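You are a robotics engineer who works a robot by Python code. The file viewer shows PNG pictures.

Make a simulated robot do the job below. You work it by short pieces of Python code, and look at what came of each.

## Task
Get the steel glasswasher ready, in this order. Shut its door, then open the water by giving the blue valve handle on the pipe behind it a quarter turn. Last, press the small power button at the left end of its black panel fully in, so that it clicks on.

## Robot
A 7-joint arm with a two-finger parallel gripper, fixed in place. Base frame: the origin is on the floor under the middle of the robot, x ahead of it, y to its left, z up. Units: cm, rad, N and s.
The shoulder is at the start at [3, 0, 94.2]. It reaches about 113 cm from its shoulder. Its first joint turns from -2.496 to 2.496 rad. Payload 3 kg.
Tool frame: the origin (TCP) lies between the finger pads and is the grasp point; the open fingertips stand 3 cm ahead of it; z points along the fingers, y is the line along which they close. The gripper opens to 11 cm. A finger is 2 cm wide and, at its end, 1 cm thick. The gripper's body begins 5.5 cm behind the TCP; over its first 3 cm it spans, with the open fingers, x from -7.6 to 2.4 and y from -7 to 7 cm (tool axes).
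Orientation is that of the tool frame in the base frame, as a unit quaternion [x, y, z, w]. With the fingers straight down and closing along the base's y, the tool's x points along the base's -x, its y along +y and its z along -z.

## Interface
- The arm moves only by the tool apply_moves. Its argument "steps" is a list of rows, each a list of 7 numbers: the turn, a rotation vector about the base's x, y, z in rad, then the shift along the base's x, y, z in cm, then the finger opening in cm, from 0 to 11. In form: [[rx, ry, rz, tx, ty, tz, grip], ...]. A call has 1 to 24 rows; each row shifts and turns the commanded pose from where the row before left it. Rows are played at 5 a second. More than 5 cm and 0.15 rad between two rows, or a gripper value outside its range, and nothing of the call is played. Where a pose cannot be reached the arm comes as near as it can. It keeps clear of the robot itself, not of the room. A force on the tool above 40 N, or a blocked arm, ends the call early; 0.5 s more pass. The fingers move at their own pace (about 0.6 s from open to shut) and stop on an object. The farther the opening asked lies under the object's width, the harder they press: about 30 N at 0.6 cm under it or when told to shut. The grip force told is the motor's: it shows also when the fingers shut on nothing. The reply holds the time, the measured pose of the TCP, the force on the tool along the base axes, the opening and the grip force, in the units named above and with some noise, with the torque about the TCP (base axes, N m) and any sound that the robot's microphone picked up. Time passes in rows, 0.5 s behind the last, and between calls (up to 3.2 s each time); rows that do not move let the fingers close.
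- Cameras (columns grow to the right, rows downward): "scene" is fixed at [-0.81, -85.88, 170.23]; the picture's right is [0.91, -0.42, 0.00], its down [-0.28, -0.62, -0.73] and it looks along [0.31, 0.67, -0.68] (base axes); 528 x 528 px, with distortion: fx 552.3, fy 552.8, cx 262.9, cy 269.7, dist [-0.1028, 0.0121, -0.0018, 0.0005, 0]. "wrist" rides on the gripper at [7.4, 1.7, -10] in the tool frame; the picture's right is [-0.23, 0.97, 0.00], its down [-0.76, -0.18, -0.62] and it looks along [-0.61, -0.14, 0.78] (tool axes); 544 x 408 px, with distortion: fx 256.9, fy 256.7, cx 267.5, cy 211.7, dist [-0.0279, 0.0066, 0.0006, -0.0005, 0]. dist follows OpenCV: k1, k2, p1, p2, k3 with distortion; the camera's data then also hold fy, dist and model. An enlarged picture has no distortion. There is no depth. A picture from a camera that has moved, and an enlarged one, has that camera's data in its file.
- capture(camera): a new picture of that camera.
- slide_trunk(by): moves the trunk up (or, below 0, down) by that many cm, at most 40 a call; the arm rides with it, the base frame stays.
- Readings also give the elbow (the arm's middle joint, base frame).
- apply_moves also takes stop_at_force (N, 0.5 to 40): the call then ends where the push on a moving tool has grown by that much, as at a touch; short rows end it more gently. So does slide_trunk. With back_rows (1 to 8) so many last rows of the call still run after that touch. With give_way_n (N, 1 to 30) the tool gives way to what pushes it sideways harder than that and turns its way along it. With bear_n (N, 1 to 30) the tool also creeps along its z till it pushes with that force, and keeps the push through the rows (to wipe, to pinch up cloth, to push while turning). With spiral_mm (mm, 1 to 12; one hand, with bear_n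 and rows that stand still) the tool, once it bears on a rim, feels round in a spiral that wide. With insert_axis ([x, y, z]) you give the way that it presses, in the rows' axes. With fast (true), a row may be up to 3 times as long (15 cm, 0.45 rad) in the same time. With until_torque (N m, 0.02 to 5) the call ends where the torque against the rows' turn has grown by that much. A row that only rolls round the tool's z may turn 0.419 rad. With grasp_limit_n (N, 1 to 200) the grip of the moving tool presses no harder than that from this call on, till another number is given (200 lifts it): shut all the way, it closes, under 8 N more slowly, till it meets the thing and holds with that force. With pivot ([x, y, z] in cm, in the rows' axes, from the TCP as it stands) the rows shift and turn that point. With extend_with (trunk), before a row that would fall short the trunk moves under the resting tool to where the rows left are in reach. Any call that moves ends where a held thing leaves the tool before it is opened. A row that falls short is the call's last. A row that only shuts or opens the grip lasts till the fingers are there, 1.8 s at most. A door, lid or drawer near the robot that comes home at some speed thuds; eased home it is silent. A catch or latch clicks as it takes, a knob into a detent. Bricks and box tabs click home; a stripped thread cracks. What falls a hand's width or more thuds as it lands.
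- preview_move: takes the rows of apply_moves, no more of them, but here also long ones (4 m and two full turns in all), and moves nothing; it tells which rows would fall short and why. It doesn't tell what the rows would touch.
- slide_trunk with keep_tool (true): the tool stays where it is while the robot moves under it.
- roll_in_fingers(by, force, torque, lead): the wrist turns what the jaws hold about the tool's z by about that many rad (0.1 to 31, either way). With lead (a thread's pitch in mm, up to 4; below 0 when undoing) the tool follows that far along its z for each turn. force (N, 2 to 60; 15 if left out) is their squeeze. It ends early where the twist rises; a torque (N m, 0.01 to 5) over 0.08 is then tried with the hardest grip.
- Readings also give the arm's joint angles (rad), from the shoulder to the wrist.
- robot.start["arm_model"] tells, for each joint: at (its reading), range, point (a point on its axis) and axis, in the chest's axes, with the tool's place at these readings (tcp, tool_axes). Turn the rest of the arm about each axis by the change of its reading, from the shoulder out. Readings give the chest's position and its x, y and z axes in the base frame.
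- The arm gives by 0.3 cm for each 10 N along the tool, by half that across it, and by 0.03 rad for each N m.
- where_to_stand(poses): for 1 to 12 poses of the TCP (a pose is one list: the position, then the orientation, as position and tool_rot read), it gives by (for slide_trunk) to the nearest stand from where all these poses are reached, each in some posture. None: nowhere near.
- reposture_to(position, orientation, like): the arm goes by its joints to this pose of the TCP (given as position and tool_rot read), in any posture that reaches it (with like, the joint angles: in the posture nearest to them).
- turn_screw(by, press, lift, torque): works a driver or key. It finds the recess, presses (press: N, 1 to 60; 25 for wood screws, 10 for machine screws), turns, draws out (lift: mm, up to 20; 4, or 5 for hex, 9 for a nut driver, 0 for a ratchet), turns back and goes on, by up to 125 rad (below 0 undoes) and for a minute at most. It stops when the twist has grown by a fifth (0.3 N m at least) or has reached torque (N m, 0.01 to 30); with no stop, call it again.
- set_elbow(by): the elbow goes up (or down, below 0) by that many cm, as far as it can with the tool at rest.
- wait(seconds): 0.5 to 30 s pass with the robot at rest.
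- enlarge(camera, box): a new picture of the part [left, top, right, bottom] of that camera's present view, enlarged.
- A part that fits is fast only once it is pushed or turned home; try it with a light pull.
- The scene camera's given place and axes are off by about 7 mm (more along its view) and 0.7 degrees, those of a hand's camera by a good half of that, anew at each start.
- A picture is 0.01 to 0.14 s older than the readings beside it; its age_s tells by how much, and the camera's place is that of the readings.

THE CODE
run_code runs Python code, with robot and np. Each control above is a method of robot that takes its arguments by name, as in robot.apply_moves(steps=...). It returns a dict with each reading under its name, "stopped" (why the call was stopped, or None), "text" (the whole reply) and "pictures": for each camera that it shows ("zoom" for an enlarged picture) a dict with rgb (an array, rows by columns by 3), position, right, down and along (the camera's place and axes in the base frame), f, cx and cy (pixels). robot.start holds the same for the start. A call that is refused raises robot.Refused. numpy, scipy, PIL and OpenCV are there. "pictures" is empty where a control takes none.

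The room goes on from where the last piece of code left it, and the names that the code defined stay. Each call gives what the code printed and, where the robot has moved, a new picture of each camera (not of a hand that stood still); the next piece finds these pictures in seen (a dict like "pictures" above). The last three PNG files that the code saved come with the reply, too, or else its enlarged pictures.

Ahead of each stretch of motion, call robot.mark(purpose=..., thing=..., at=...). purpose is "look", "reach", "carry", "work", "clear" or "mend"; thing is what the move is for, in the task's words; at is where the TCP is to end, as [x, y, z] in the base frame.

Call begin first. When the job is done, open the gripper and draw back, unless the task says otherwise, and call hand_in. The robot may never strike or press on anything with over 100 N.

Request:
begin()

```text
The code runs in /workdir/runs/start0.
clock: 0.0
position: [51.84, -7.0, 104.37]
tool_rot: [0.0, 1.0, 0.001, -0.001]
wrist_force: [-0.1, 0.6, 0.0]
wrist_torque: [-0.01, -0.01, 0.0]
gripper_width: 11.04
finger_force: 0.1
joint angles: [0.019, 0.131, 0.14, 0.421, -0.295, 0.358, 0.016]
elbow: [33.01, -7.43, 142.66]
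trunk travel left (down, up): [-32.1, 16.9]
chest position: [-0.01, -0.01, 102.5]
chest axes: [[1.0, 0.0002, -0.0005], [-0.0002, 1.0, 0.0], [0.0005, 0.0, 1.0]]
at 0 s; pictures: scene, wrist
```

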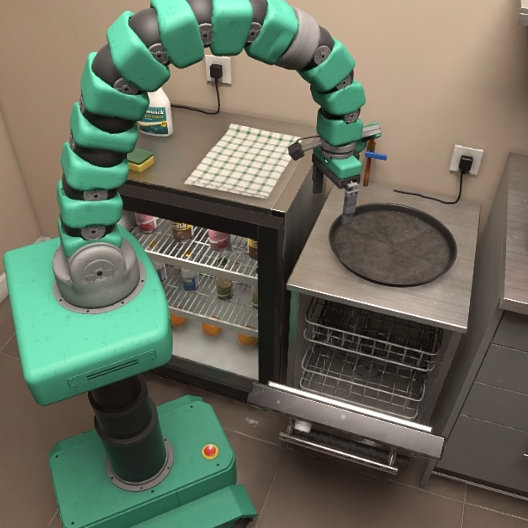

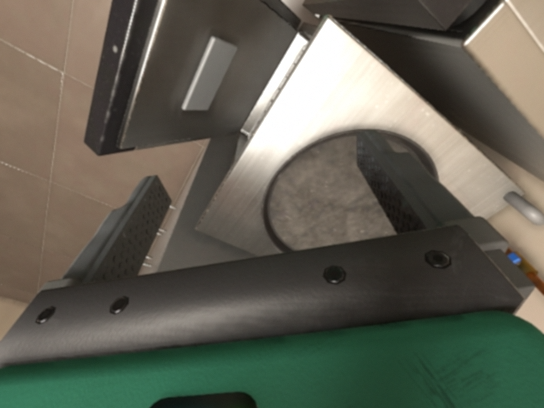

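```python
print(robot.start.keys())
print(robot.start['arm_model'])
for k,p in robot.start['pictures'].items():
    print(k,{a:b for a,b in p.items() if a!='rgb'})
from PIL import Image
def save(r,name,cam='zoom'):
    Image.fromarray(r['pictures'][cam]['rgb']).save(name)
z1=robot.enlarge(camera='scene',box=[230,300,458,528]);save(z1,'z1.png')
z2=robot.enlarge(camera='scene',box=[320,110,420,210]);save(z2,'z2.png')
z3=robot.enlarge(camera='scene',box=[260,140,510,390]);save(z3,'z3.png')
print({a:b for a,b in z1['pictures']['zoom'].items() if a!='rgb'}, z1['pictures']['zoom']['rgb'].shape)
```

```text
dict_keys(['stopped', 'text', 'clock', 'position', 'tool_rot', 'wrist_force', 'wrist_torque', 'gripper_width', 'finger_force', 'joint angles', 'elbow', 'trunk travel left (down, up)', 'chest position', 'chest axes', 'pictures', 'arm_model'])
{'at': [0.0185, 0.13003, 0.1398, 0.42045, -0.29461, 0.35797, 0.01623], 'range': [[-2.46091, 2.46091], [-0.41888, 0.64577], [-0.62832, 0.62832], [-0.29671, 0.64577], [-2.86234, 2.86234], [-0.68068, 0.68068], [-3.00197, 3.00197]], 'point': [[2.95, 0.0, -8.35], [5.72, -0.05, 14.24], [11.15, -1.15, 27.49], [32.64, -7.28, 40.19], [38.96, -7.17, 36.76], [51.77, -6.97, 21.59], [51.77, -6.97, 15.59]], 'axis': [[0.0005, 0.0, -1.0], [0.0553, 2.9995, 0.0], [1.8498, -0.0341, -0.7597], [0.4902, 3.8363, 1.0211], [0.8792, 0.0144, -0.4762], [-0.0492, 2.9996, -0.0001], [0.0004, 0.0, -1.0]], 'slides': [False, False, False, False, False, False, False], 'tcp': [51.78, -6.97, 2.09], 'tool_axes': [[-1.0, -0.0002, -0.0004], [-0.0002, 1.0, 0.0], [0.0004, 0.0, -1.0]]}
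scene {'position': array([ -0.81, -85.88, 170.23]), 'right': array([ 0.9092, -0.4164,  0.    ]), 'down': array([-0.2825, -0.6168, -0.7347]), 'along': array([ 0.3059,  0.6679, -0.6784]), 'f': 552.3, 'cx': 262.9, 'cy': 269.7, 'fy': 552.8, 'dist': array([-0.1028,  0.0121, -0.0018,  0.0005,  0.    ]), 'model': 'radial', 'age_s': 0.04}
wrist {'position': array([ 44.5 ,  -5.18, 114.42]), 'right': array([ 2.280e-01,  9.737e-01, -2.000e-04]), 'down': array([ 0.7624, -0.1783,  0.6221]), 'along': array([ 0.6056, -0.142 , -0.783 ]), 'f': 256.9, 'cx': 267.5, 'cy': 211.7, 'fy': 256.7, 'dist': array([-0.0279,  0.0066,  0.0006, -0.0005,  0.    ]), 'model': 'radial', 'age_s': 0.021}
{'position': array([ -0.81, -85.88, 170.23]), 'right': array([ 0.9092, -0.4164,  0.    ]), 'down': array([-0.2825, -0.6168, -0.7347]), 'along': array([ 0.3059,  0.6679, -0.6784]), 'f': 1223.7, 'cx': 76.8, 'cy': -67.3, 'age_s': 0.04} (528, 528, 3)
at 0 s; pictures: z1.png, z2.png, z3.png
```

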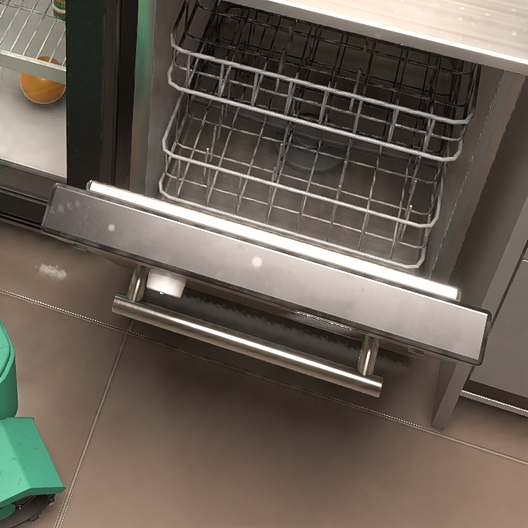

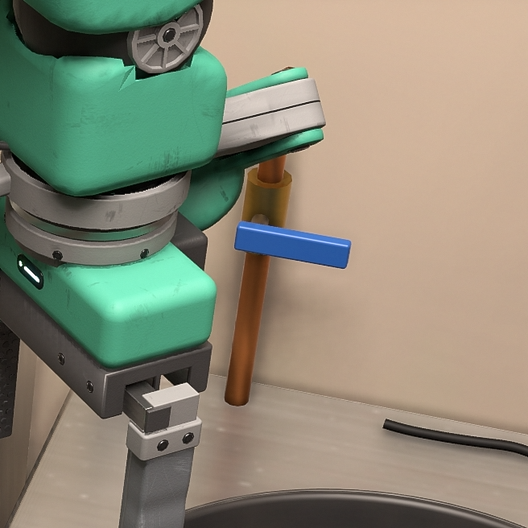

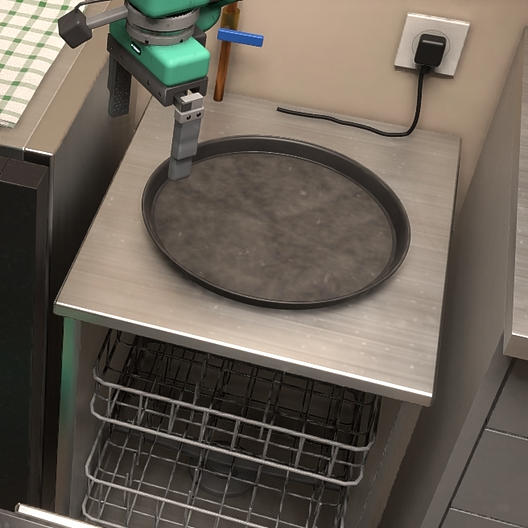

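```python
import cv2
from scipy.spatial.transform import Rotation as Rot
def ray(p,u,v):
    K=np.array([[p['f'],0,p['cx']],[0,p.get('fy',p['f']),p['cy']],[0,0,1.]])
    d=np.array(p['dist'],float) if 'dist' in p and p['dist'] is not None else np.zeros(5)
    x,y=cv2.undistortPoints(np.array([[[u,v]]],float),K,d)[0,0]
    r=x*np.array(p['right'])+y*np.array(p['down'])+np.array(p['along'])
    return np.array(p['position'],float), r/np.linalg.norm(r)
def proj(p,X):
    X=np.atleast_2d(np.array(X,float))-p['position']
    c=np.stack([X@p['right'],X@p['down'],X@p['along']],1)
    K=np.array([[p['f'],0,p['cx']],[0,p.get('fy',p['f']),p['cy']],[0,0,1.]])
    d=np.array(p['dist'],float) if 'dist' in p and p['dist'] is not None else np.zeros(5)
    return cv2.projectPoints(c,np.zeros(3),np.zeros(3),K,d)[0][:,0]
def tri(*rs):
    A=np.zeros((3,3));b=np.zeros(3)
    for o,d in rs:
        M=np.eye(3)-np.outer(d,d);A+=M;b+=M@o
    X=np.linalg.solve(A,b)
    return X,[round(float(np.linalg.norm(np.cross(X-o,d))),2) for o,d in rs]
def onz(r,z):
    o,d=r;return o+d*(z-o[2])/d[2]
def onplane(r,P,n):
    o,d=r;return o+d*((P-o)@n)/(d@n)
np.set_printoptions(precision=3,suppress=True)
S0=robot.start['pictures']['scene'];W0=robot.start['pictures']['wrist']
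w1=robot.enlarge(camera='wrist',box=[60,0,360,300]);save(w1,'w1.png')
w2=robot.enlarge(camera='wrist',box=[424,160,544,310]);save(w2,'w2.png')
w3=robot.enlarge(camera='wrist',box=[260,0,544,284]);save(w3,'w3.png')
for w in (w1,w2,w3): print({a:b for a,b in w['pictures']['zoom'].items() if a!='rgb'}, w['pictures']['zoom']['rgb'].shape)
```

```text
{'position': array([ 44.5 ,  -5.18, 114.42]), 'right': array([ 0.228,  0.974, -0.   ]), 'down': array([ 0.762, -0.178,  0.622]), 'along': array([ 0.606, -0.142, -0.783]), 'f': 342.1, 'cx': 350.8, 'cy': 290.0, 'age_s': 0.021} (410, 544, 3)
{'position': array([ 44.5 ,  -5.18, 114.42]), 'right': array([ 0.228,  0.974, -0.   ]), 'down': array([ 0.762, -0.178,  0.622]), 'along': array([ 0.606, -0.142, -0.783]), 'f': 682.5, 'cx': -231.9, 'cy': 141.6, 'age_s': 0.021} (410, 544, 3)
{'position': array([ 44.5 ,  -5.18, 114.42]), 'right': array([ 0.228,  0.974, -0.   ]), 'down': array([ 0.762, -0.178,  0.622]), 'along': array([ 0.606, -0.142, -0.783]), 'f': 359.0, 'cx': 135.7, 'cy': 306.0, 'age_s': 0.021} (410, 544, 3)
at 0 s; pictures: w1.png, w2.png, w3.png
```

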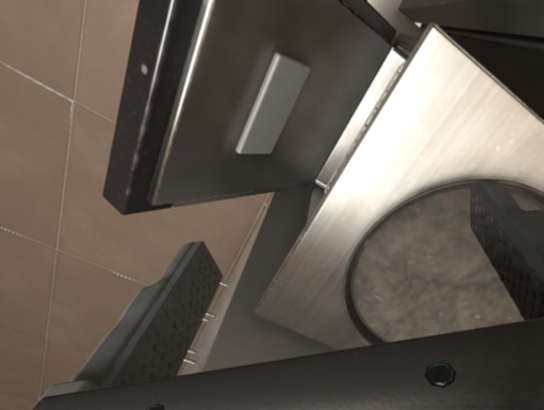

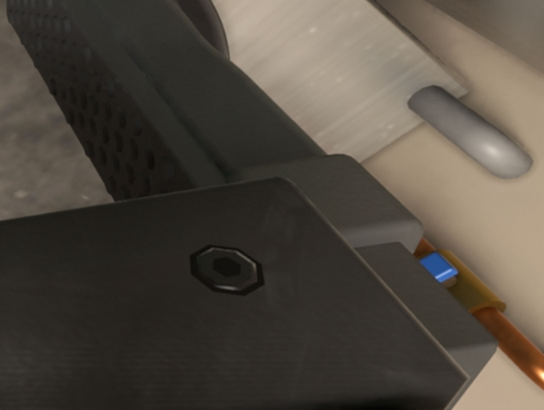

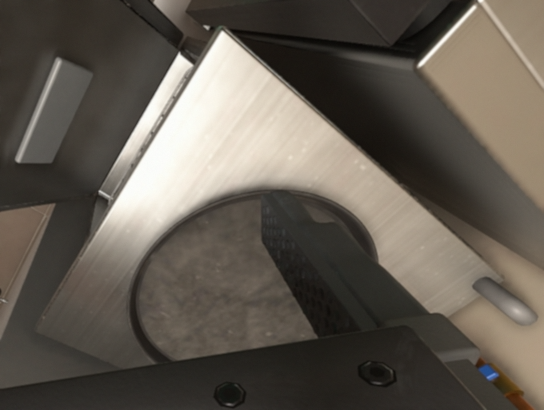

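```python
Z1,Z2,Z3=[z['pictures']['zoom'] for z in (z1,z2,z3)]
V1,V2,V3=[z['pictures']['zoom'] for z in (w1,w2,w3)]
FL=tri(ray(Z3,55,303),ray(V3,222,27));print('FL',FL)
FR=tri(ray(Z3,433,396),ray(V1,254,313));print('FR',FR)
RL=tri(ray(Z2,78,383),ray(V2,468,93));print('RL?',RL)
print('door R outer',tri(ray(Z1,481,366),ray(V1,104,196)))
print('door R inner',tri(ray(Z1,492,312),ray(V1,123,214)))
print('handle pivot end',tri(ray(Z2,238,228),ray(V2,445,258)))
print('brass top',tri(ray(Z2,270,178),ray(V2,490,308)))
z=(FL[0][2]+FR[0][2])/2
for n,(P,u,v) in dict(FL=(Z3,55,303),FR=(Z3,433,396),RR=(Z3,462,138),pipe=(Z2,236,402)).items(): print(n,onz(ray(P,u,v),z))
```

```text
FL (array([46.547,  2.513, 72.788]), [0.22, 0.22])
FR (array([ 77.729, -29.111,  73.318]), [0.3, 0.3])
RL? (array([76.386, 30.442, 79.425]), [1.02, 1.02])
door R outer (array([ 57.661, -49.644,  61.282]), [0.26, 0.26])
door R inner (array([ 60.497, -46.529,  63.975]), [0.42, 0.42])
handle pivot end (array([82.904, 26.662, 88.07 ]), [0.67, 0.67])
brass top (array([86.94 , 29.725, 88.862]), [0.44, 0.44])
FL [46.239  2.392 73.053]
FR [ 78.326 -28.85   73.053]
RR [115.026   8.529  73.053]
pipe [88.113 31.47  73.053]
at 0 s; pictures: none, as the robot has not moved
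```

```python
a=robot.enlarge(camera='scene',box=[240,365,330,455]);save(a,'z1.png');ZA=a['pictures']['zoom']
b=robot.enlarge(camera='scene',box=[365,405,455,495]);save(b,'z2.png');ZB=b['pictures']['zoom']
c=robot.enlarge(camera='scene',box=[345,130,405,190]);save(c,'z3.png');ZC=c['pictures']['zoom']
```

```text
at 0 s; pictures: z1.png, z2.png, z3.png
```

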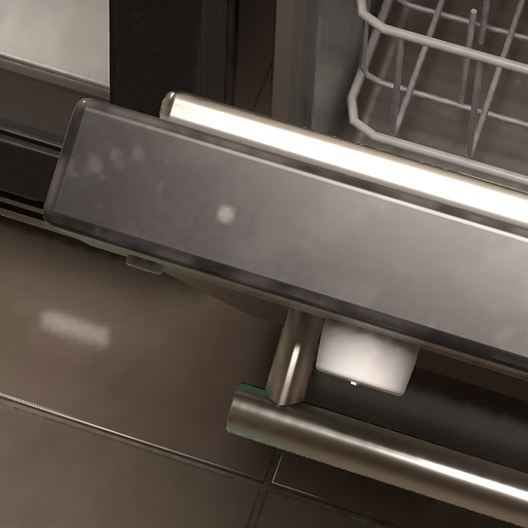

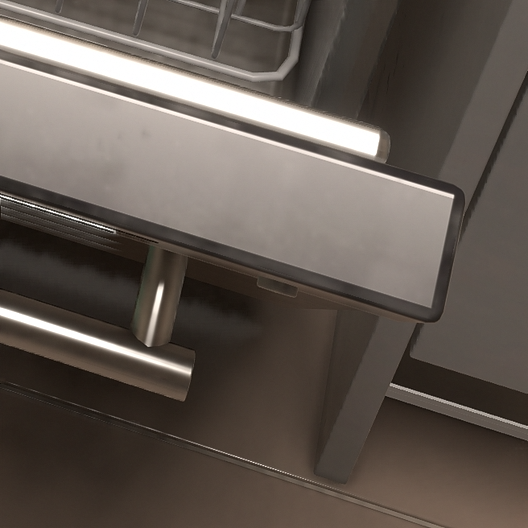

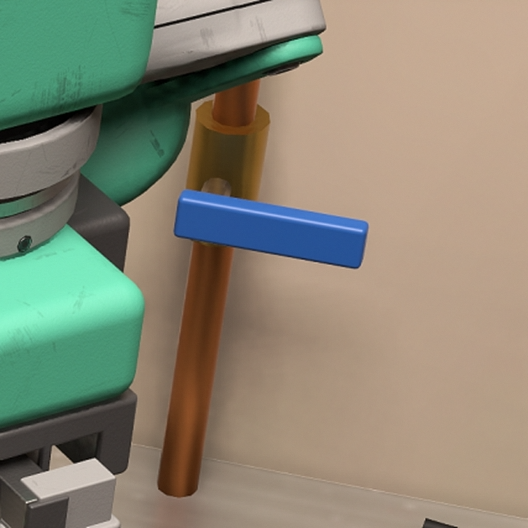

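```python
print('foot',onz(ray(ZB,314,474),0),onz(ray(ZB,348,485),0))
O=np.array([46.3,2.4,0]);
pFR=onz(ray(Z3,433,396),73.05);pFL=onz(ray(Z3,55,303),73.05);pRR=onz(ray(Z3,462,138),73.05)
print(np.degrees(np.arctan2(*(pFR-pFL)[1::-1])),np.degrees(np.arctan2(*(pRR-pFR)[1::-1])))
ang=np.radians(-44.4)
U=np.array([np.cos(ang),np.sin(ang),0]);Wd=np.array([-np.sin(ang),np.cos(ang),0]);Zu=np.array([0,0,1.])
def M(X): X=np.array(X)-O;return np.array([X@U,X@Wd,X[2]])
def B(u,w,z): return O+u*U+w*Wd+z*Zu
print('foot',M(onz(ray(ZB,348,485),0)),'FR',M(pFR),'RR',M(pRR))
for zz in (60,61,62,63,64,65):
    l=M(onz(ray(ZA,43,222),zz));r=M(onz(ray(ZB,441,323),zz));li=M(onz(ray(ZA,79,96),zz));ri=M(onz(ray(ZB,466,186),zz))
    print(zz,l,r,li,ri)
for zz in (46,48,50,52,54):
    print('bar',zz,M(onz(ray(ZA,231,408),zz)),M(onz(ray(ZB,191,376),zz)),'dia',np.linalg.norm(onz(ray(ZB,195,350),zz)-onz(ray(ZB,186,401),zz))*0.87)
print('cam',M(S0['position']),'shoulder',M([3,0,94.2]),'tcp',M([51.84,-7,104.37]))
print('valve',M([82.9,26.66,88.07]),M([86.94,29.7,88.86]),M([88.1,31.5,73]))
print('door',M([57.661,-49.644,61.282]),M([60.497,-46.529,63.975]))
am=robot.start['arm_model']
def fk(q,chest=np.array([0,0,102.5]),pts=False):
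    R=np.eye(3);t=np.zeros(3);P=[]
    for i in range(7):
        p=np.array(am['point'][i]);ax=np.array(am['axis'][i])
        P.append(R@p+t+chest)
        Ri=Rot.from_rotvec(ax*(q[i]-am['at'][i])).as_matrix()
        t=R@(p-Ri@p)+t;R=R@Ri
    X=R@np.array(am['tcp'])+t+chest;T=R@np.array(am['tool_axes']).T
    return (X,T,np.array(P)) if pts else (X,T)
def frame(z,x):
    z=np.array(z,float);z/=np.linalg.norm(z);x=np.array(x,float);x=x-z*(x@z);x/=np.linalg.norm(x)
    return np.stack([x,np.cross(z,x),z],1)
def quat(R): return list(Rot.from_matrix(R).as_quat())
def zdir(p): p=np.radians(p);return Wd*np.cos(p)-Zu*np.sin(p)
for nm,x in (('cam right',U),('cam left',-U),('cam below',-Zu),('cam above',Zu)):
    for p in (0,15,30):
        R=frame(zdir(p),x)
        out=[]
        for ps in ([B(22,-29,50),B(22,-17,56),B(22,-5,59)],[B(12,46,86)],[B(5,-3,66)]):
            r=robot.where_to_stand(poses=[list(X)+quat(R) for X in ps]);out.append(r['text'])
        print(nm,p,out)
```

```text
foot [ 78.621 -33.779   0.   ] [ 79.999 -35.121   0.   ]
-44.234539027906266 45.52475984643528
foot [50.329 -3.23   0.   ] FR [44.746  0.083 73.05 ] RR [44.815 52.468 73.05 ]
60 [ -0.251 -28.423  60.   ] [ 45.043 -28.212  60.   ] [ -1.047 -22.121  60.   ] [ 45.345 -21.883  60.   ]
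61 [  0.007 -29.037  61.   ] [ 44.89  -28.828  61.   ] [ -0.783 -22.791  61.   ] [ 45.188 -22.556  61.   ]
62 [  0.264 -29.65   62.   ] [ 44.736 -29.443  62.   ] [ -0.518 -23.462  62.   ] [ 45.032 -23.229  62.   ]
63 [  0.521 -30.264  63.   ] [ 44.582 -30.058  63.   ] [ -0.254 -24.133  63.   ] [ 44.876 -23.901  63.   ]
64 [  0.778 -30.877  64.   ] [ 44.429 -30.674  64.   ] [  0.011 -24.803  64.   ] [ 44.719 -24.574  64.   ]
65 [  1.036 -31.49   65.   ] [ 44.275 -31.289  65.   ] [  0.275 -25.474  65.   ] [ 44.563 -25.247  65.   ]
bar 46 [  7.284 -25.907  46.   ] [ 37.344 -25.724  46.   ] dia 2.1260833461406747
bar 48 [  7.619 -27.036  48.   ] [ 37.196 -26.856  48.   ] dia 2.091855167019036
bar 50 [  7.954 -28.165  50.   ] [ 37.047 -27.988  50.   ] dia 2.057626987897397
bar 52 [  8.289 -29.294  52.   ] [ 36.898 -29.12   52.   ] dia 2.023398808775754
bar 54 [  8.625 -30.423  54.   ] [ 36.75  -30.252  54.   ] dia 1.9891706296541114
cam [ 28.107 -96.035 170.23 ] shoulder [-29.257 -32.01   94.2  ] tcp [ 10.535  -2.84  104.37 ]
valve [ 9.176 42.941 88.07 ] [ 9.935 47.939 88.86 ] [ 9.505 50.037 73.   ]
door [ 44.53  -29.235  61.282] [ 44.377 -25.025  63.975]
cam right 0 ['by: -20.0', 'by: 0.0', 'by: 0.0']
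cam right 15 ['by: -10.0', 'by: 0.0', 'by: 0.0']
cam right 30 ['by: -10.0', 'by: 0.0', 'by: 0.0']
cam left 0 ['by: -20.0', 'by: 0.0', 'by: 0.0']
cam left 15 ['by: -10.0', 'by: 0.0', 'by: 0.0']
cam left 30 ['by: -10.0', 'by: 0.0', 'by: 0.0']
cam below 0 ['by: -20.0', 'by: 0.0', 'by: 0.0']
cam below 15 ['by: -10.0', 'by: 0.0', 'by: 0.0']
cam below 30 ['by: -10.0', 'by: 0.0', 'by: 0.0']
cam above 0 ['by: -20.0', 'by: 0.0', 'by: 0.0']
cam above 15 ['by: -10.0', 'by: 0.0', 'by: 0.0']
cam above 30 ['by: -10.0', 'by: 0.0', 'by: 0.0']
at 0 s; pictures: scene, wrist
```

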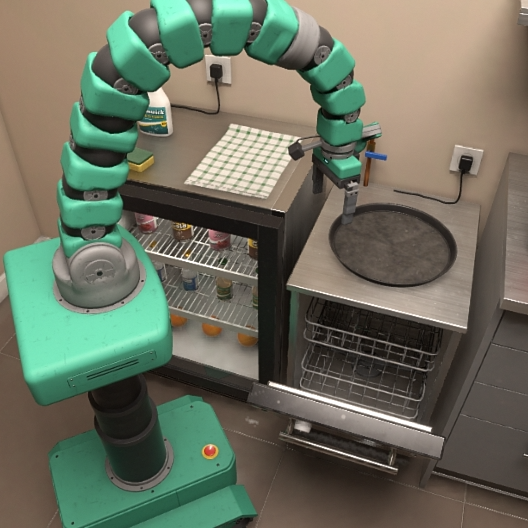

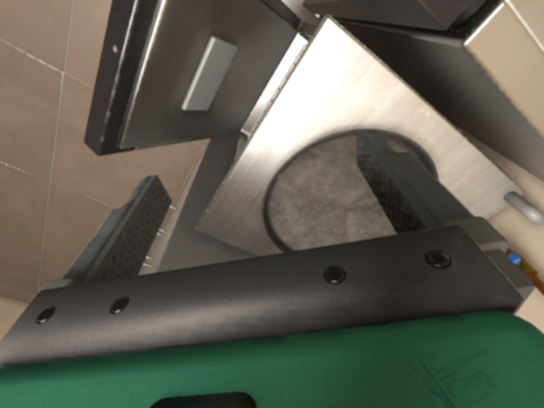

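```python
for uu,(P,a_,b_) in ((43,(V1,318,183)),(2,(V1,395,45)),(43,(V1,150,205))):
    print(M(onplane(ray(P,a_,b_),B(uu,0,0),U)))
X,e=tri(ray(Z3,55,152),ray(V3,417,67));print('fridge corner',M(X),e)
print('fridge door top',M(onz(ray(Z3,43,192),X[2])),'bottle',M(onz(ray(S0,158,132),X[2])))
from scipy.optimize import least_squares
rng=np.array(am['range']);mult=np.array([np.linalg.norm(a) for a in am['axis']])
def ik(X,R,q0,dz=0,w=0.05):
    ch=np.array([0,0,102.5+dz])
    def f(q):
        Y,T=fk(q,ch);return np.r_[Y-X,30*Rot.from_matrix(T@R.T).as_rotvec(),w*(q-q0)*mult]
    s=least_squares(f,np.clip(q0,rng[:,0]+1e-4,rng[:,1]-1e-4),bounds=(rng[:,0],rng[:,1]))
    return s.x,np.linalg.norm(s.fun[:6])
q0=np.array(robot.start['joint angles'])
for dz in (-12,-16,-20):
    q=q0
    for (m,p) in (((18,-30,80),60),((23,-42,60),25),((23,-38,51),5),((23,-29,50),5),((23,-17,57),20),((23,-5,60),35),((5,-3,66),10),((13,42,87),0),((13,42,87),20)):
        q,e=ik(B(*m),frame(zdir(p),-U),q,dz)
        P=fk(q,np.array([0,0,102.5+dz]),True)[2]
        print(dz,m,p,q,round(e,2),'elbow',M(P[3]))
a=robot.enlarge(camera='scene',box=[270,90,410,230]);save(a,'z1.png')
```

```text
[43.     5.184 12.075]
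[  2.     13.238 -57.898]
[ 43.    -23.002  59.873]
fridge corner [-3.028  8.549 89.14 ] [0.29, 0.29]
fridge door top [-2.266  0.861 89.14 ] bottle [-51.859  33.158  89.14 ]
-12 (18, -30, 80) 60 [ 0.723  0.216  0.421  0.421 -0.224  0.295 -0.292] 0.0 elbow [  3.363 -46.878 118.031]
-12 (23, -42, 60) 25 [ 1.2    0.579  0.092  0.061  0.92   0.618 -0.666] 2.1 elbow [  0.179 -50.68   84.053]
-12 (23, -38, 51) 5 [ 1.172  0.638  0.099  0.075  1.159  0.611 -0.779] 9.63 elbow [ -3.314 -48.46   78.76 ]
-12 (23, -29, 50) 5 [ 1.018  0.646  0.101  0.092  1.249  0.574 -0.813] 8.22 elbow [ -1.707 -44.224  78.164]
-12 (23, -17, 57) 20 [ 0.858  0.607  0.054  0.099  1.203  0.506 -0.671] 0.0 elbow [  3.217 -37.984  81.38 ]
-12 (23, -5, 60) 35 [ 0.772  0.497 -0.076  0.238  1.255  0.344 -0.735] 0.0 elbow [  9.416 -29.8    92.389]
-12 (5, -3, 66) 10 [ 0.603  0.479  0.094  0.479  1.6    0.458 -1.789] 0.0 elbow [ 10.166 -30.147  94.327]
-12 (13, 42, 87) 0 [-0.195  0.474  0.102  0.126  1.881  0.269 -0.491] 3.77 elbow [-2.796 -2.545 94.947]
-12 (13, 42, 87) 20 [-0.213  0.446  0.101  0.064  1.057  0.263  0.309] 3.27 elbow [-2.938 -1.503 98.048]
-16 (18, -30, 80) 60 [ 0.741  0.186  0.4    0.429 -0.217  0.312 -0.241] 0.0 elbow [  2.113 -46.911 117.096]
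-16 (23, -42, 60) 25 [ 1.199  0.562  0.094  0.062  0.926  0.638 -0.624] 0.35 elbow [  1.095 -51.128  81.725]
-16 (23, -38, 51) 5 [ 1.172  0.625  0.1    0.076  1.169  0.629 -0.742] 7.38 elbow [ -2.408 -48.882  75.874]
-16 (23, -29, 50) 5 [ 1.017  0.64   0.103  0.082  1.266  0.595 -0.755] 5.86 elbow [ -1.266 -44.348  74.645]
-16 (23, -17, 57) 20 [ 0.926  0.528  0.017  0.218  1.209  0.472 -0.887] 0.0 elbow [  7.689 -39.367  85.146]
-16 (23, -5, 60) 35 [ 0.719  0.451 -0.038  0.294  1.292  0.341 -0.838] 0.0 elbow [ 10.854 -29.225  93.465]
-16 (5, -3, 66) 10 [ 0.591  0.448  0.145  0.511  1.535  0.438 -1.827] 0.0 elbow [ 10.833 -31.65   93.647]
-16 (13, 42, 87) 0 [-0.194  0.455  0.105  0.12   1.796  0.265 -0.385] 2.94 elbow [-2.399 -2.266 92.977]
-16 (13, 42, 87) 20 [-0.212  0.426  0.099  0.06   0.99   0.275  0.395] 2.74 elbow [-2.79  -1.19  96.263]
-20 (18, -30, 80) 60 [ 0.752  0.158  0.382  0.432 -0.202  0.333 -0.197] 0.0 elbow [  0.669 -46.746 115.935]
-20 (23, -42, 60) 25 [ 1.068  0.487  0.201  0.157  0.783  0.616 -0.786] 0.0 elbow [  4.147 -51.651  85.339]
-20 (23, -38, 51) 5 [ 1.171  0.611  0.102  0.077  1.181  0.646 -0.702] 5.24 elbow [ -1.471 -49.291  73.105]
-20 (23, -29, 50) 5 [ 1.017  0.626  0.104  0.082  1.272  0.612 -0.714] 3.61 elbow [ -0.237 -44.643  71.827]
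-20 (23, -17, 57) 20 [ 1.487  0.646 -0.319 -0.021  0.997  0.518 -0.217] 0.0 elbow [ -1.963 -40.624  71.473]
-20 (23, -5, 60) 35 [ 1.398  0.608 -0.464 -0.04   0.736  0.446  0.173] 0.0 elbow [  0.014 -33.88   75.331]
-20 (5, -3, 66) 10 [ 1.801  0.646 -0.628  0.115  1.265  0.424 -0.529] 8.81 elbow [ -4.6   -36.621  75.154]
-20 (13, 42, 87) 0 [-0.194  0.436  0.107  0.113  1.703  0.263 -0.27 ] 2.31 elbow [-2.1   -2.041 91.073]
-20 (13, 42, 87) 20 [-0.211  0.406  0.097  0.057  0.929  0.288  0.475] 2.42 elbow [-2.737 -0.967 94.528]
at 0 s; pictures: z1.png
```

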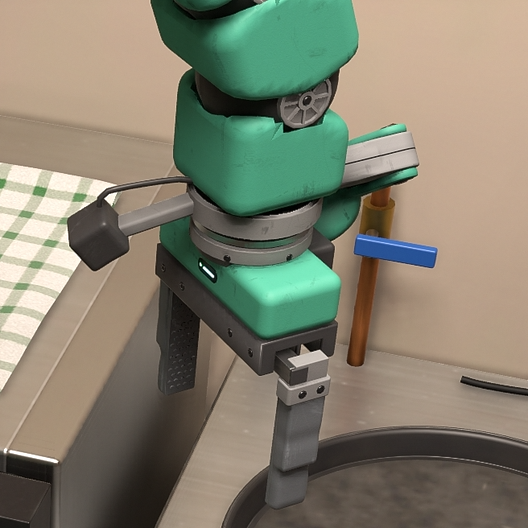

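```python
print('protrusion tip',onplane(ray(a['pictures']['zoom'],412,150),np.array([0,-7,0]),np.array([0,1.,0]))-np.array([51.84,-7,104.37]))
def fk(q,dz=0,pts=False):
    R=np.eye(3);p=np.array([2.95,0,102.5+dz+0.14]);P=[p.copy()]
    def rot(ax,a):
        nonlocal R;R=R@Rot.from_rotvec(np.array(ax,float)*a).as_matrix()
    def go(L):
        nonlocal p;p=p+R[:,2]*L;P.append(p.copy())
    rot([0,0,-1],q[0])
    for i in range(3): rot([0,1,0],q[1]);go(7.2)
    for i in range(2): rot([1,0,0],q[2]);go(7.2)
    for i in range(4): rot([0,1,0],q[3]);go(7.2)
    rot([0,0,1],q[4]);go(6.32)
    for i in range(3): rot([0,1,0],q[5]);go(7.2 if i<2 else 6.0)
    rot([0,0,1],q[6]);go(13.6)
    return (p,R,np.array(P)) if pts else (p,R)
X,T,P=fk(np.array(am['at']),0,True);print(X,T,P-[0,0,102.5])
def ik(X,R,q0,dz=0,w=0.05):
    def f(q):
        Y,T=fk(q,dz);return np.r_[Y-X,30*Rot.from_matrix(T@R.T).as_rotvec(),w*(q-q0)*mult]
    s=least_squares(f,np.clip(q0,rng[:,0]+1e-4,rng[:,1]-1e-4),bounds=(rng[:,0],rng[:,1]))
    return s.x,np.linalg.norm(s.fun[:6])
for dz in (-15,-20,-24):
    q=q0
    for (m,p) in (((18,-30,80),60),((23,-42,60),25),((23,-38,52),10),((23,-29,50),10),((23,-17,57),20),((23,-5,60),35),((5,-3,66),10),((13,42,87),0),((13,42,87),20)):
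        q,e=ik(B(*m),frame(zdir(p),-U),q,dz,0.3)
        P=fk(q,dz,True)[2]
        print(dz,m,p,q,round(e,2),'elbow',M(P[8]))
```

```text
protrusion tip [ 8.718  0.    13.455]
[ 51.811  -6.975 104.47 ] [[-1. -0.  0.]
 [-0.  1. -0.]
 [-0. -0. -1.]] [[ 2.95   0.     0.14 ]
 [ 3.883 -0.017  7.279]
 [ 5.735 -0.052 14.237]
 [ 8.472 -0.102 20.896]
 [11.164 -1.155 27.49 ]
 [13.759 -3.191 33.891]
 [18.845 -5.099 38.616]
 [25.536 -6.548 40.844]
 [32.668 -7.285 40.185]
 [38.998 -7.182 36.755]
 [44.554 -7.092 33.744]
 [49.28  -7.015 28.313]
 [51.805 -6.974 21.57 ]
 [51.807 -6.975 15.57 ]
 [51.811 -6.975  1.97 ]]
-15 (18, -30, 80) 60 [ 0.751  0.172  0.404  0.459 -0.26   0.286 -0.182] 0.0 elbow [  2.101 -48.154 117.313]
-15 (23, -42, 60) 25 [ 1.031  0.5    0.269  0.235  0.67   0.546 -1.084] 0.02 elbow [ 11.947 -58.67   90.833]
-15 (23, -38, 52) 10 [ 1.114  0.628  0.169  0.153  0.977  0.625 -1.096] 0.01 elbow [ 12.051 -57.61   77.091]
-15 (23, -29, 50) 10 [ 0.979  0.621  0.168  0.202  1.063  0.574 -1.194] 0.0 elbow [ 14.236 -51.306  76.445]
-15 (23, -17, 57) 20 [ 0.773  0.492  0.194  0.344  1.095  0.436 -1.288] 0.01 elbow [ 16.97  -42.126  88.212]
-15 (23, -5, 60) 35 [ 0.532  0.414  0.171  0.401  1.254  0.303 -1.206] 0.0 elbow [ 16.973 -29.283  96.285]
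-15 (5, -3, 66) 10 [ 0.619  0.421  0.317  0.557  1.262  0.359 -1.895] 0.01 elbow [ 11.13  -37.423  90.526]
-15 (13, 42, 87) 0 [-0.229  0.392  0.153  0.301  2.09   0.345 -1.017] 0.01 elbow [  3.184   3.175 102.866]
-15 (13, 42, 87) 20 [-0.139  0.359  0.051  0.28   1.734  0.227 -0.571] 0.01 elbow [  1.813   3.491 108.651]
-20 (18, -30, 80) 60 [ 0.739  0.143  0.388  0.446 -0.231  0.326 -0.143] 0.0 elbow [  0.304 -47.638 115.662]
-20 (23, -42, 60) 25 [ 0.991  0.458  0.316  0.252  0.589  0.55  -1.037] 0.01 elbow [ 10.956 -58.704  90.278]
-20 (23, -38, 52) 10 [ 1.043  0.579  0.229  0.193  0.906  0.625 -1.118] 0.01 elbow [ 12.529 -57.575  77.325]
-20 (23, -29, 50) 10 [ 0.898  0.572  0.24   0.24   0.985  0.574 -1.21 ] 0.0 elbow [ 14.576 -51.271  76.574]
-20 (23, -17, 57) 20 [ 0.725  0.447  0.261  0.367  0.987  0.425 -1.235] 0.01 elbow [ 15.989 -42.861  87.826]
-20 (23, -5, 60) 35 [ 0.5    0.372  0.224  0.416  1.124  0.289 -1.112] 0.0 elbow [ 15.781 -30.414  95.647]
-20 (5, -3, 66) 10 [ 0.645  0.374  0.383  0.585  1.158  0.307 -1.824] 0.01 elbow [  9.295 -40.016  89.345]
-20 (13, 42, 87) 0 [-0.265  0.363  0.185  0.301  2.008  0.324 -0.949] 0.01 elbow [  2.614   2.207 101.469]
-20 (13, 42, 87) 20 [-0.149  0.336  0.058  0.273  1.603  0.221 -0.418] 0.01 elbow [  1.128   2.646 106.912]
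-24 (18, -30, 80) 60 [ 0.721  0.123  0.377  0.43  -0.208  0.36  -0.113] 0.0 elbow [ -1.088 -47.18  114.095]
-24 (23, -42, 60) 25 [ 0.961  0.426  0.351  0.26   0.524  0.555 -0.986] 0.01 elbow [  9.911 -58.699  89.612]
-24 (23, -38, 52) 10 [ 0.99   0.542  0.279  0.216  0.841  0.625 -1.111] 0.0 elbow [ 12.372 -57.547  77.24 ]
-24 (23, -29, 50) 10 [ 0.842  0.535  0.298  0.262  0.909  0.573 -1.196] 0.0 elbow [ 14.28  -51.387  76.468]
-24 (23, -17, 57) 20 [ 0.696  0.412  0.309  0.381  0.893  0.415 -1.173] 0.01 elbow [ 14.854 -43.6    87.309]
-24 (23, -5, 60) 35 [ 0.481  0.339  0.259  0.424  1.013  0.28  -1.015] 0.0 elbow [ 14.623 -31.364  94.939]
-24 (5, -3, 66) 10 [ 0.672  0.336  0.432  0.605  1.072  0.267 -1.737] 0.01 elbow [  7.549 -41.887  88.16 ]
-24 (13, 42, 87) 0 [-0.288  0.341  0.203  0.296  1.94   0.306 -0.879] 0.01 elbow [  2.108   1.438 100.141]
-24 (13, 42, 87) 20 [-0.15   0.321  0.058  0.262  1.491  0.22  -0.277] 0.01 elbow [  0.575   2.008 105.29 ]
at 0 s; pictures: none, as the robot has not moved
```

```python
from scipy.interpolate import CubicSpline
from scipy.spatial.transform import Slerp
last=robot.start
def pose(r=None):
    r=r or last
    return np.array(r['position'],float),Rot.from_quat(r['tool_rot']).as_matrix()
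def show(r):
    global last
    last=r
    print(r['text']);X,R=pose(r);F=np.array(r['wrist_force'])
    print('  machine frame',M(X),'F(u,w,z)',np.array([F@U,F@Wd,F[2]]),'z',np.array([R[:,2]@U,R[:,2]@Wd,R[2,2]]),'x',np.array([R[:,0]@U,R[:,0]@Wd,R[2,0]]))
def rows_from(ps,X0,R0):
    rows=[]
    for X,R,g in ps:
        rows.append([*map(float,Rot.from_matrix(R@R0.T).as_rotvec()),*map(float,X-X0),float(g)]);X0,R0=X,R
    return rows
def path(way,R1,g0,g1,n=None,rspan=(0,1),vmax=4.5,wmax=0.14,start=None,ease=0.5):
    X0,R0=start or pose()
    P=np.array([X0]+list(way));s=np.r_[0,np.cumsum(np.linalg.norm(np.diff(P,axis=0),axis=1))];s/=s[-1]
    cs=CubicSpline(s,P,bc_type='natural');sl=Slerp([0,1],Rot.from_matrix([R0,R1]))
    for k in ([n] if n else range(2,80)):
        t=np.arange(1,k+1)/k;t=(1-ease)*t+ease*(3*t**2-2*t**3)
        ps=[(cs(a),sl(np.clip((a-rspan[0])/(rspan[1]-rspan[0]),0,1)).as_matrix(),g0+(g1-g0)*min(1,a*1.5)) for a in t]
        rows=rows_from(ps,X0,R0);A=np.array(rows)
        if np.linalg.norm(A[:,:3],axis=1).max()<=wmax and np.linalg.norm(A[:,3:6],axis=1).max()<=vmax: break
    return rows,ps
Rd=frame(zdir(12),-U);pre=B(23.5,-38.5,53)
robot.mark(purpose='reach',thing='glasswasher door handle',at=list(map(float,pre)))
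show(robot.slide_trunk(by=-15))
rows,ps=path([B(18,-28,80),B(22.5,-39,65),pre],Rd,11,5.5,ease=0.4)
print(len(rows));print(np.array([M(p[0]) for p in ps]))
print(robot.preview_move(steps=rows)['text'])
```

```text
clock: 2.4
position: [51.87, -6.99, 89.52]
tool_rot: [0.0, 1.0, 0.001, -0.001]
wrist_force: [0.4, 0.2, 0.3]
wrist_torque: [-0.02, 0.03, -0.01]
gripper_width: 11.04
finger_force: 0.0
joint angles: [0.017, 0.129, 0.14, 0.421, -0.295, 0.358, 0.017]
elbow: [32.79, -7.39, 127.64]
trunk travel left (down, up): [-17.1, 31.9]
chest position: [0.08, -0.03, 87.58]
chest axes: [[1.0, 0.0002, -0.0005], [-0.0002, 1.0, 0.0], [0.0005, 0.0, 1.0]]
  machine frame [10.549 -2.812 89.52 ] F(u,w,z) [0.146 0.423 0.3  ] z [-0.003  0.    -1.   ] x [-0.714 -0.7    0.002]
17
[[ 11.158  -5.006  89.005]
 [ 11.88   -7.605  88.377]
 [ 12.703 -10.541  87.62 ]
 [ 13.613 -13.743  86.699]
 [ 14.597 -17.135  85.566]
 [ 15.643 -20.634  84.159]
 [ 16.739 -24.158  82.413]
 [ 17.873 -27.624  80.264]
 [ 19.025 -30.937  77.676]
 [ 20.134 -33.909  74.708]
 [ 21.128 -36.343  71.464]
 [ 21.948 -38.091  68.063]
 [ 22.555 -39.068  64.628]
 [ 22.951 -39.339  61.285]
 [ 23.204 -39.184  58.162]
 [ 23.374 -38.85   55.369]
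 [ 23.5   -38.5    53.   ]]
every row is in reach
at 2 s; pictures: scene, wrist
```

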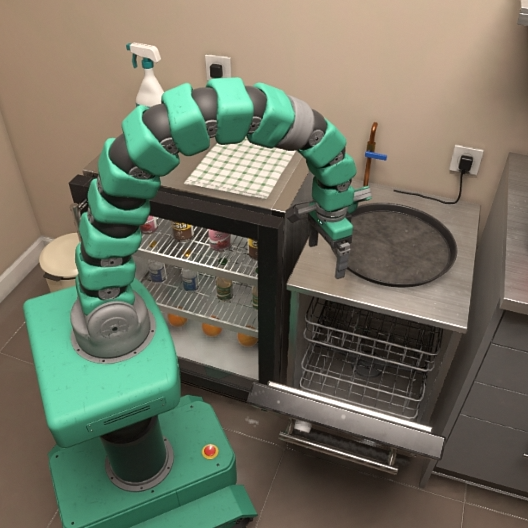

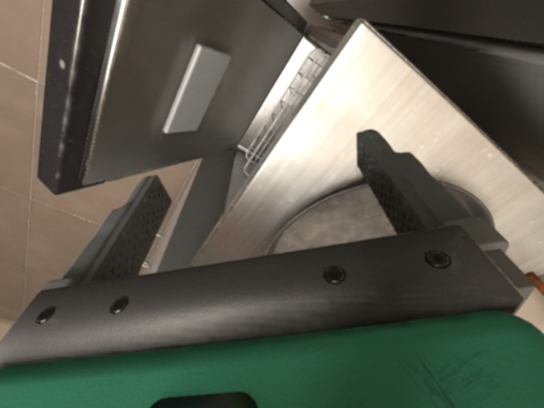

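```python
S1,W1=seen['scene'],seen['wrist'];P1=pose()
a=robot.enlarge(camera='scene',box=[330,112,418,200]);save(a,'z1.png');ZV=a['pictures']['zoom']
a=robot.enlarge(camera='scene',box=[285,195,375,285]);save(a,'z2.png');ZG1=a['pictures']['zoom']
show(robot.apply_moves(steps=rows))
```

```text
clock: 7.0
position: [36.11, -41.6, 53.39]
tool_rot: [0.296, 0.719, 0.582, 0.239]
wrist_force: [-0.4, -0.7, -0.1]
wrist_torque: [0.0, 0.05, 0.0]
gripper_width: 5.5
finger_force: 0.1
joint angles: [1.121, 0.604, 0.171, 0.171, 0.937, 0.609, -1.1]
elbow: [14.36, -47.73, 79.88]
joints allow a turn about the tool's z of: [4.014, -1.92]
trunk travel left (down, up): [-17.1, 31.9]
chest position: [0.05, -0.04, 87.56]
chest axes: [[1.0, 0.0001, -0.0003], [-0.0001, 1.0, 0.0001], [0.0003, -0.0001, 1.0]]
  machine frame [ 23.505 -38.566  53.39 ] F(u,w,z) [ 0.204 -0.78  -0.1  ] z [ 0.005  0.978 -0.209] x [-1.     0.005  0.001]
at 7 s; pictures: scene, wrist, z1.png, z2.png
```

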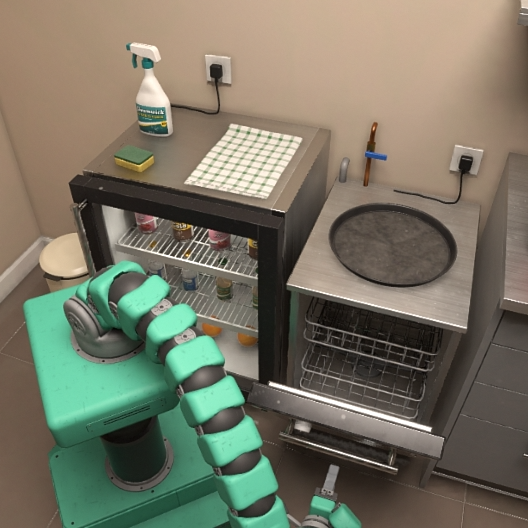

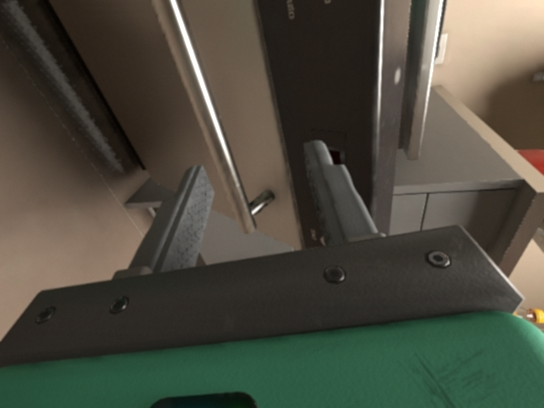

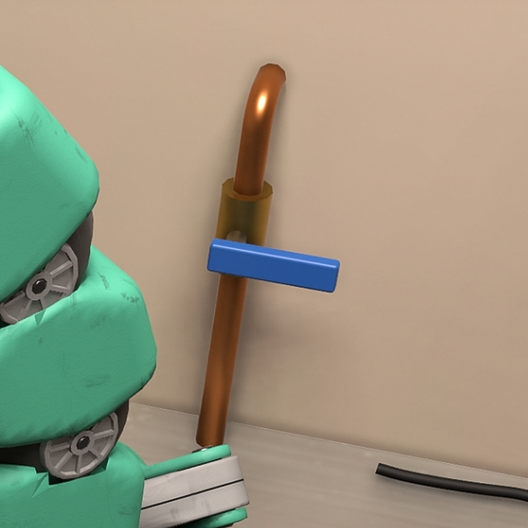

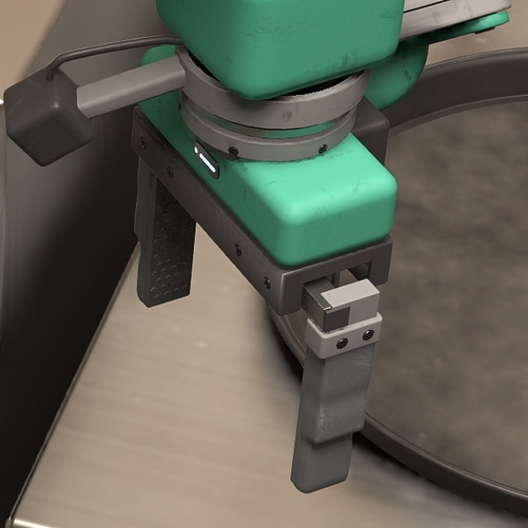

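```python
S2,W2=seen['scene'],seen['wrist'];P2=pose()
print('bar right end',[ (M(X),e) for X,e in [tri(ray(ZB,191,376),ray(W2,251,230))]])
# bar line = intersection of two planes
def plane(r1,r2): n=np.cross(r1[1],r2[1]);return r1[0],n/np.linalg.norm(n)
Ps,ns=plane(ray(ZA,231,408),ray(ZB,191,376))
for uv in ((165,0),(206,110),(250,227)): print(M(onplane(ray(W2,*uv),Ps,ns)))
X,e=tri(ray(V1,318,183),ray(W1,238,146));print('door inner bottom right',M(X),e, M(onplane(ray(W1,238,146),B(43,0,0),U)))
X,e=tri(ray(V1,104,196),ray(W1,38,177),ray(ZB,441,323));print('door outer',M(X),e)
X,e=tri(ray(V3,222,27),ray(W1,361,19),ray(Z3,55,303));print('FL',M(X),e)
X,e=tri(ray(V3,222,27),ray(W1,361,19));print('FL',M(X),e)
a=robot.enlarge(camera='wrist',box=[130,0,470,255]);save(a,'w1.png');V4=a['pictures']['zoom']
a=robot.enlarge(camera='scene',box=[270,400,398,528]);save(a,'z1.png');ZG2=a['pictures']['zoom']
X,R=P2
print(proj(ZG2,[X+R@np.array([x,y,3]) for x in (-1,1) for y in (2.75,3.75)]))
X,R=P1
print(proj(ZG1,[X+R@np.array([x,y,3]) for x in (-1,1) for y in (-6.5,5.5)]))
```

```text
bar right end [(array([ 37.544, -25.418,  45.045]), [0.25, 0.25])]
[ 13.662 -25.143  44.717]
[ 22.157 -25.058  44.659]
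[ 37.767 -24.934  44.606]
door inner bottom right [42.836  4.739 12.66 ] [0.38, 0.38] [43.     4.392 12.424]
door outer [ 44.548 -29.235  61.191] [0.24, 0.15, 0.38]
FL [ 0.241  0.261 72.783] [0.08, 0.29, 0.36]
FL [ 0.292  0.533 71.669] [0.09, 0.09]
[[285.967 282.475]
 [288.59  270.686]
 [251.403 270.894]
 [253.867 259.103]]
[[364.991 482.711]
 [210.346 295.6  ]
 [319.103 497.899]
 [166.568 308.954]]
at 7 s; pictures: w1.png, z1.png
```

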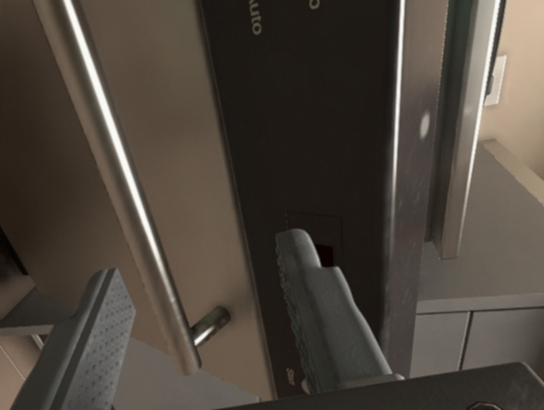

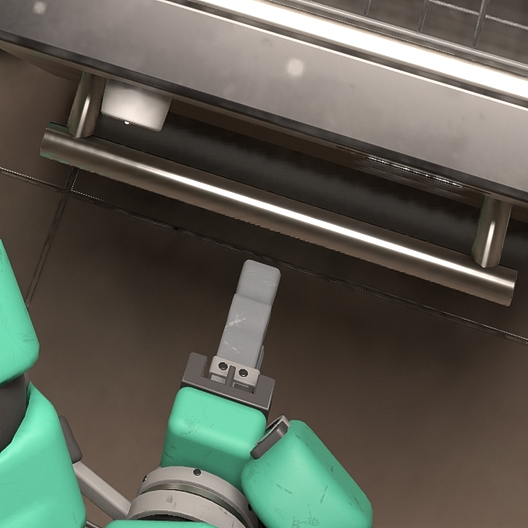

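```python
bar=B(23.5,-25.1,44.7);Rd=frame(zdir(12),-U)
G=bar-1.3*Rd[:,2]
rows,ps=path([G-4.5*Rd[:,2]+0.3*Zu,G-2.2*Rd[:,2],G],Rd,5.5,4.6,vmax=3.0,ease=0.6)
print(np.array([M(p[0]) for p in ps]))
print(robot.preview_move(steps=rows)['text'])
for dz in (-15,-18,-20):
    print(dz,ik(G,Rd,np.array(last['joint angles']),dz,0.3))
```

```text
[[ 23.504 -37.671  52.28 ]
 [ 23.503 -36.228  50.569]
 [ 23.501 -34.361  48.651]
 [ 23.5   -32.166  46.958]
 [ 23.5   -29.811  45.819]
 [ 23.5   -27.716  45.238]
 [ 23.5   -26.372  44.97 ]]
would fall short: row 5 (row 5: joint 2 at its end (1 is at the shoulder); short by 1.7 cm and 0.0 rad; the last pose is in reach with the trunk moved by -5.0 cm; with extend_with the robot looks for a place from which the rows are in reach)
-15 (array([ 1.102,  0.646,  0.051,  0.19 ,  1.119,  0.523, -1.182]), np.float64(0.8498843000003602))
-18 (array([ 0.958,  0.629,  0.146,  0.201,  1.106,  0.55 , -1.196]), np.float64(0.001982628641966084))
-20 (array([ 0.945,  0.608,  0.16 ,  0.221,  1.083,  0.547, -1.21 ]), np.float64(0.0028006345307692074))
at 7 s; pictures: scene, wrist
```

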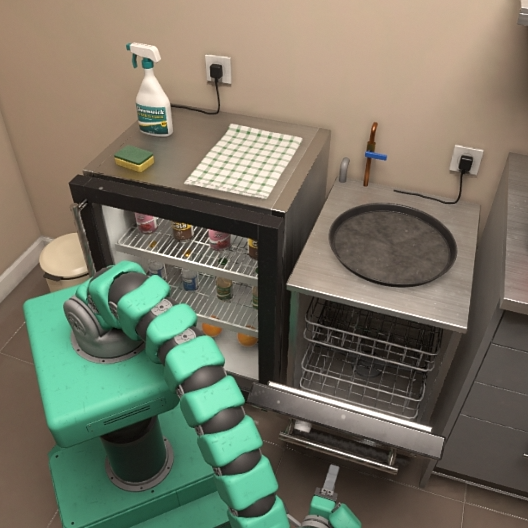

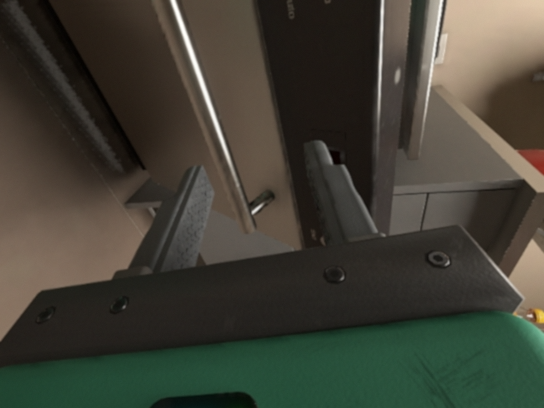

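```python
robot.mark(purpose='reach',thing='glasswasher door handle',at=list(map(float,G)))
show(robot.slide_trunk(by=-5.8))
rows,ps=path([G],Rd,5.5,4.8,vmax=2.5,ease=0.7)
pv=robot.preview_move(steps=rows)['text'];print(pv)
if pv.startswith('every'):
    c=robot.capture(camera='wrist');W3=c['pictures']['wrist'];save(c,'w1.png','wrist')
    print(proj(W3,[B(u,-25.1,44.7) for u in (14,23.5,37.5)]))
```

```text
clock: 8.3
position: [35.98, -41.62, 47.68]
tool_rot: [0.296, 0.719, 0.582, 0.238]
wrist_force: [-0.1, 0.3, 0.2]
wrist_torque: [-0.01, -0.02, -0.02]
gripper_width: 5.5
finger_force: 0.0
joint angles: [1.129, 0.604, 0.164, 0.171, 0.939, 0.609, -1.096]
elbow: [14.57, -47.99, 73.86]
trunk travel left (down, up): [-11.3, 37.7]
chest position: [0.09, -0.03, 81.76]
chest axes: [[1.0, 0.0, -0.0003], [0.0, 1.0, 0.0001], [0.0003, -0.0001, 1.0]]
  machine frame [ 23.426 -38.672  47.68 ] F(u,w,z) [-0.281  0.144  0.2  ] z [ 0.004  0.978 -0.209] x [-1.     0.004  0.002]
every row is in reach
[[236.093 -18.886]
 [267.364 114.78 ]
 [293.158 226.23 ]]
at 8 s; pictures: scene, wrist, w1.png
```

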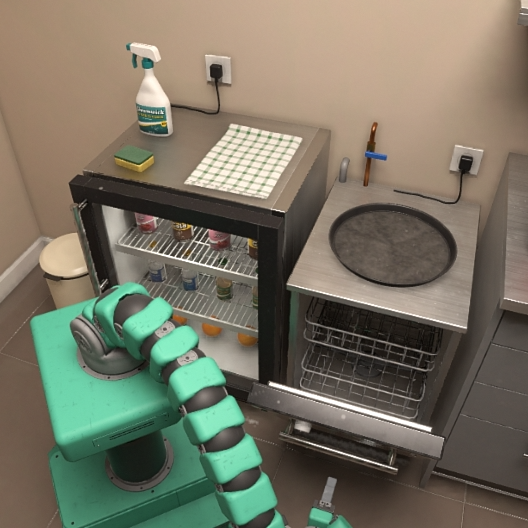

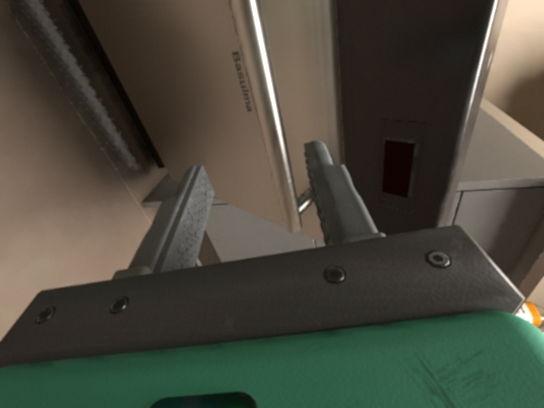

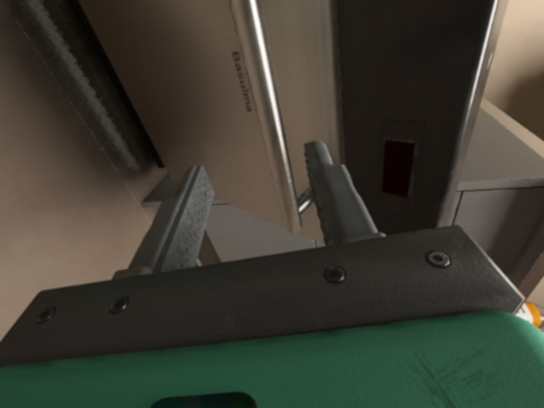

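```python
for uv in ((244,0),(270,115),(294,228)): print(M(onplane(ray(W3,*uv),Ps,ns)))
P2_,n2=plane(ray(W2,165,0),ray(W2,250,227))
for uv in ((244,0),(270,115),(294,228)): print(M(onplane(ray(W3,*uv),P2_,n2)))
bar=B(23.5,-25.2,44.85);G=bar-1.3*Rd[:,2]
rows,ps=path([G],Rd,5.5,4.8,vmax=2.5,ease=0.7)
show(robot.apply_moves(steps=rows))
```

```text
[ 15.133 -25.299  45.009]
[ 23.519 -25.228  44.974]
[ 37.906 -25.     44.725]
[ 15.164 -26.079  45.228]
[ 23.257 -26.02   45.197]
[ 37.597 -25.324  44.819]
clock: 10.1
position: [44.56, -32.87, 45.13]
tool_rot: [0.296, 0.718, 0.583, 0.238]
wrist_force: [0.0, 0.0, 0.0]
wrist_torque: [0.03, -0.02, -0.01]
gripper_width: 4.91
finger_force: 0.0
joint angles: [1.086, 0.595, 0.07, 0.236, 1.096, 0.524, -1.21]
elbow: [21.82, -44.62, 72.87]
joints allow a turn about the tool's z of: [4.189, -1.92]
trunk travel left (down, up): [-11.3, 37.7]
chest position: [0.09, -0.03, 81.77]
chest axes: [[1.0, 0.0, -0.0004], [0.0, 1.0, 0.0001], [0.0004, -0.0001, 1.0]]
  machine frame [ 23.434 -26.417  45.13 ] F(u,w,z) [0. 0. 0.] z [ 0.004  0.978 -0.207] x [-1.     0.004  0.003]
at 10 s; pictures: scene, wrist
```

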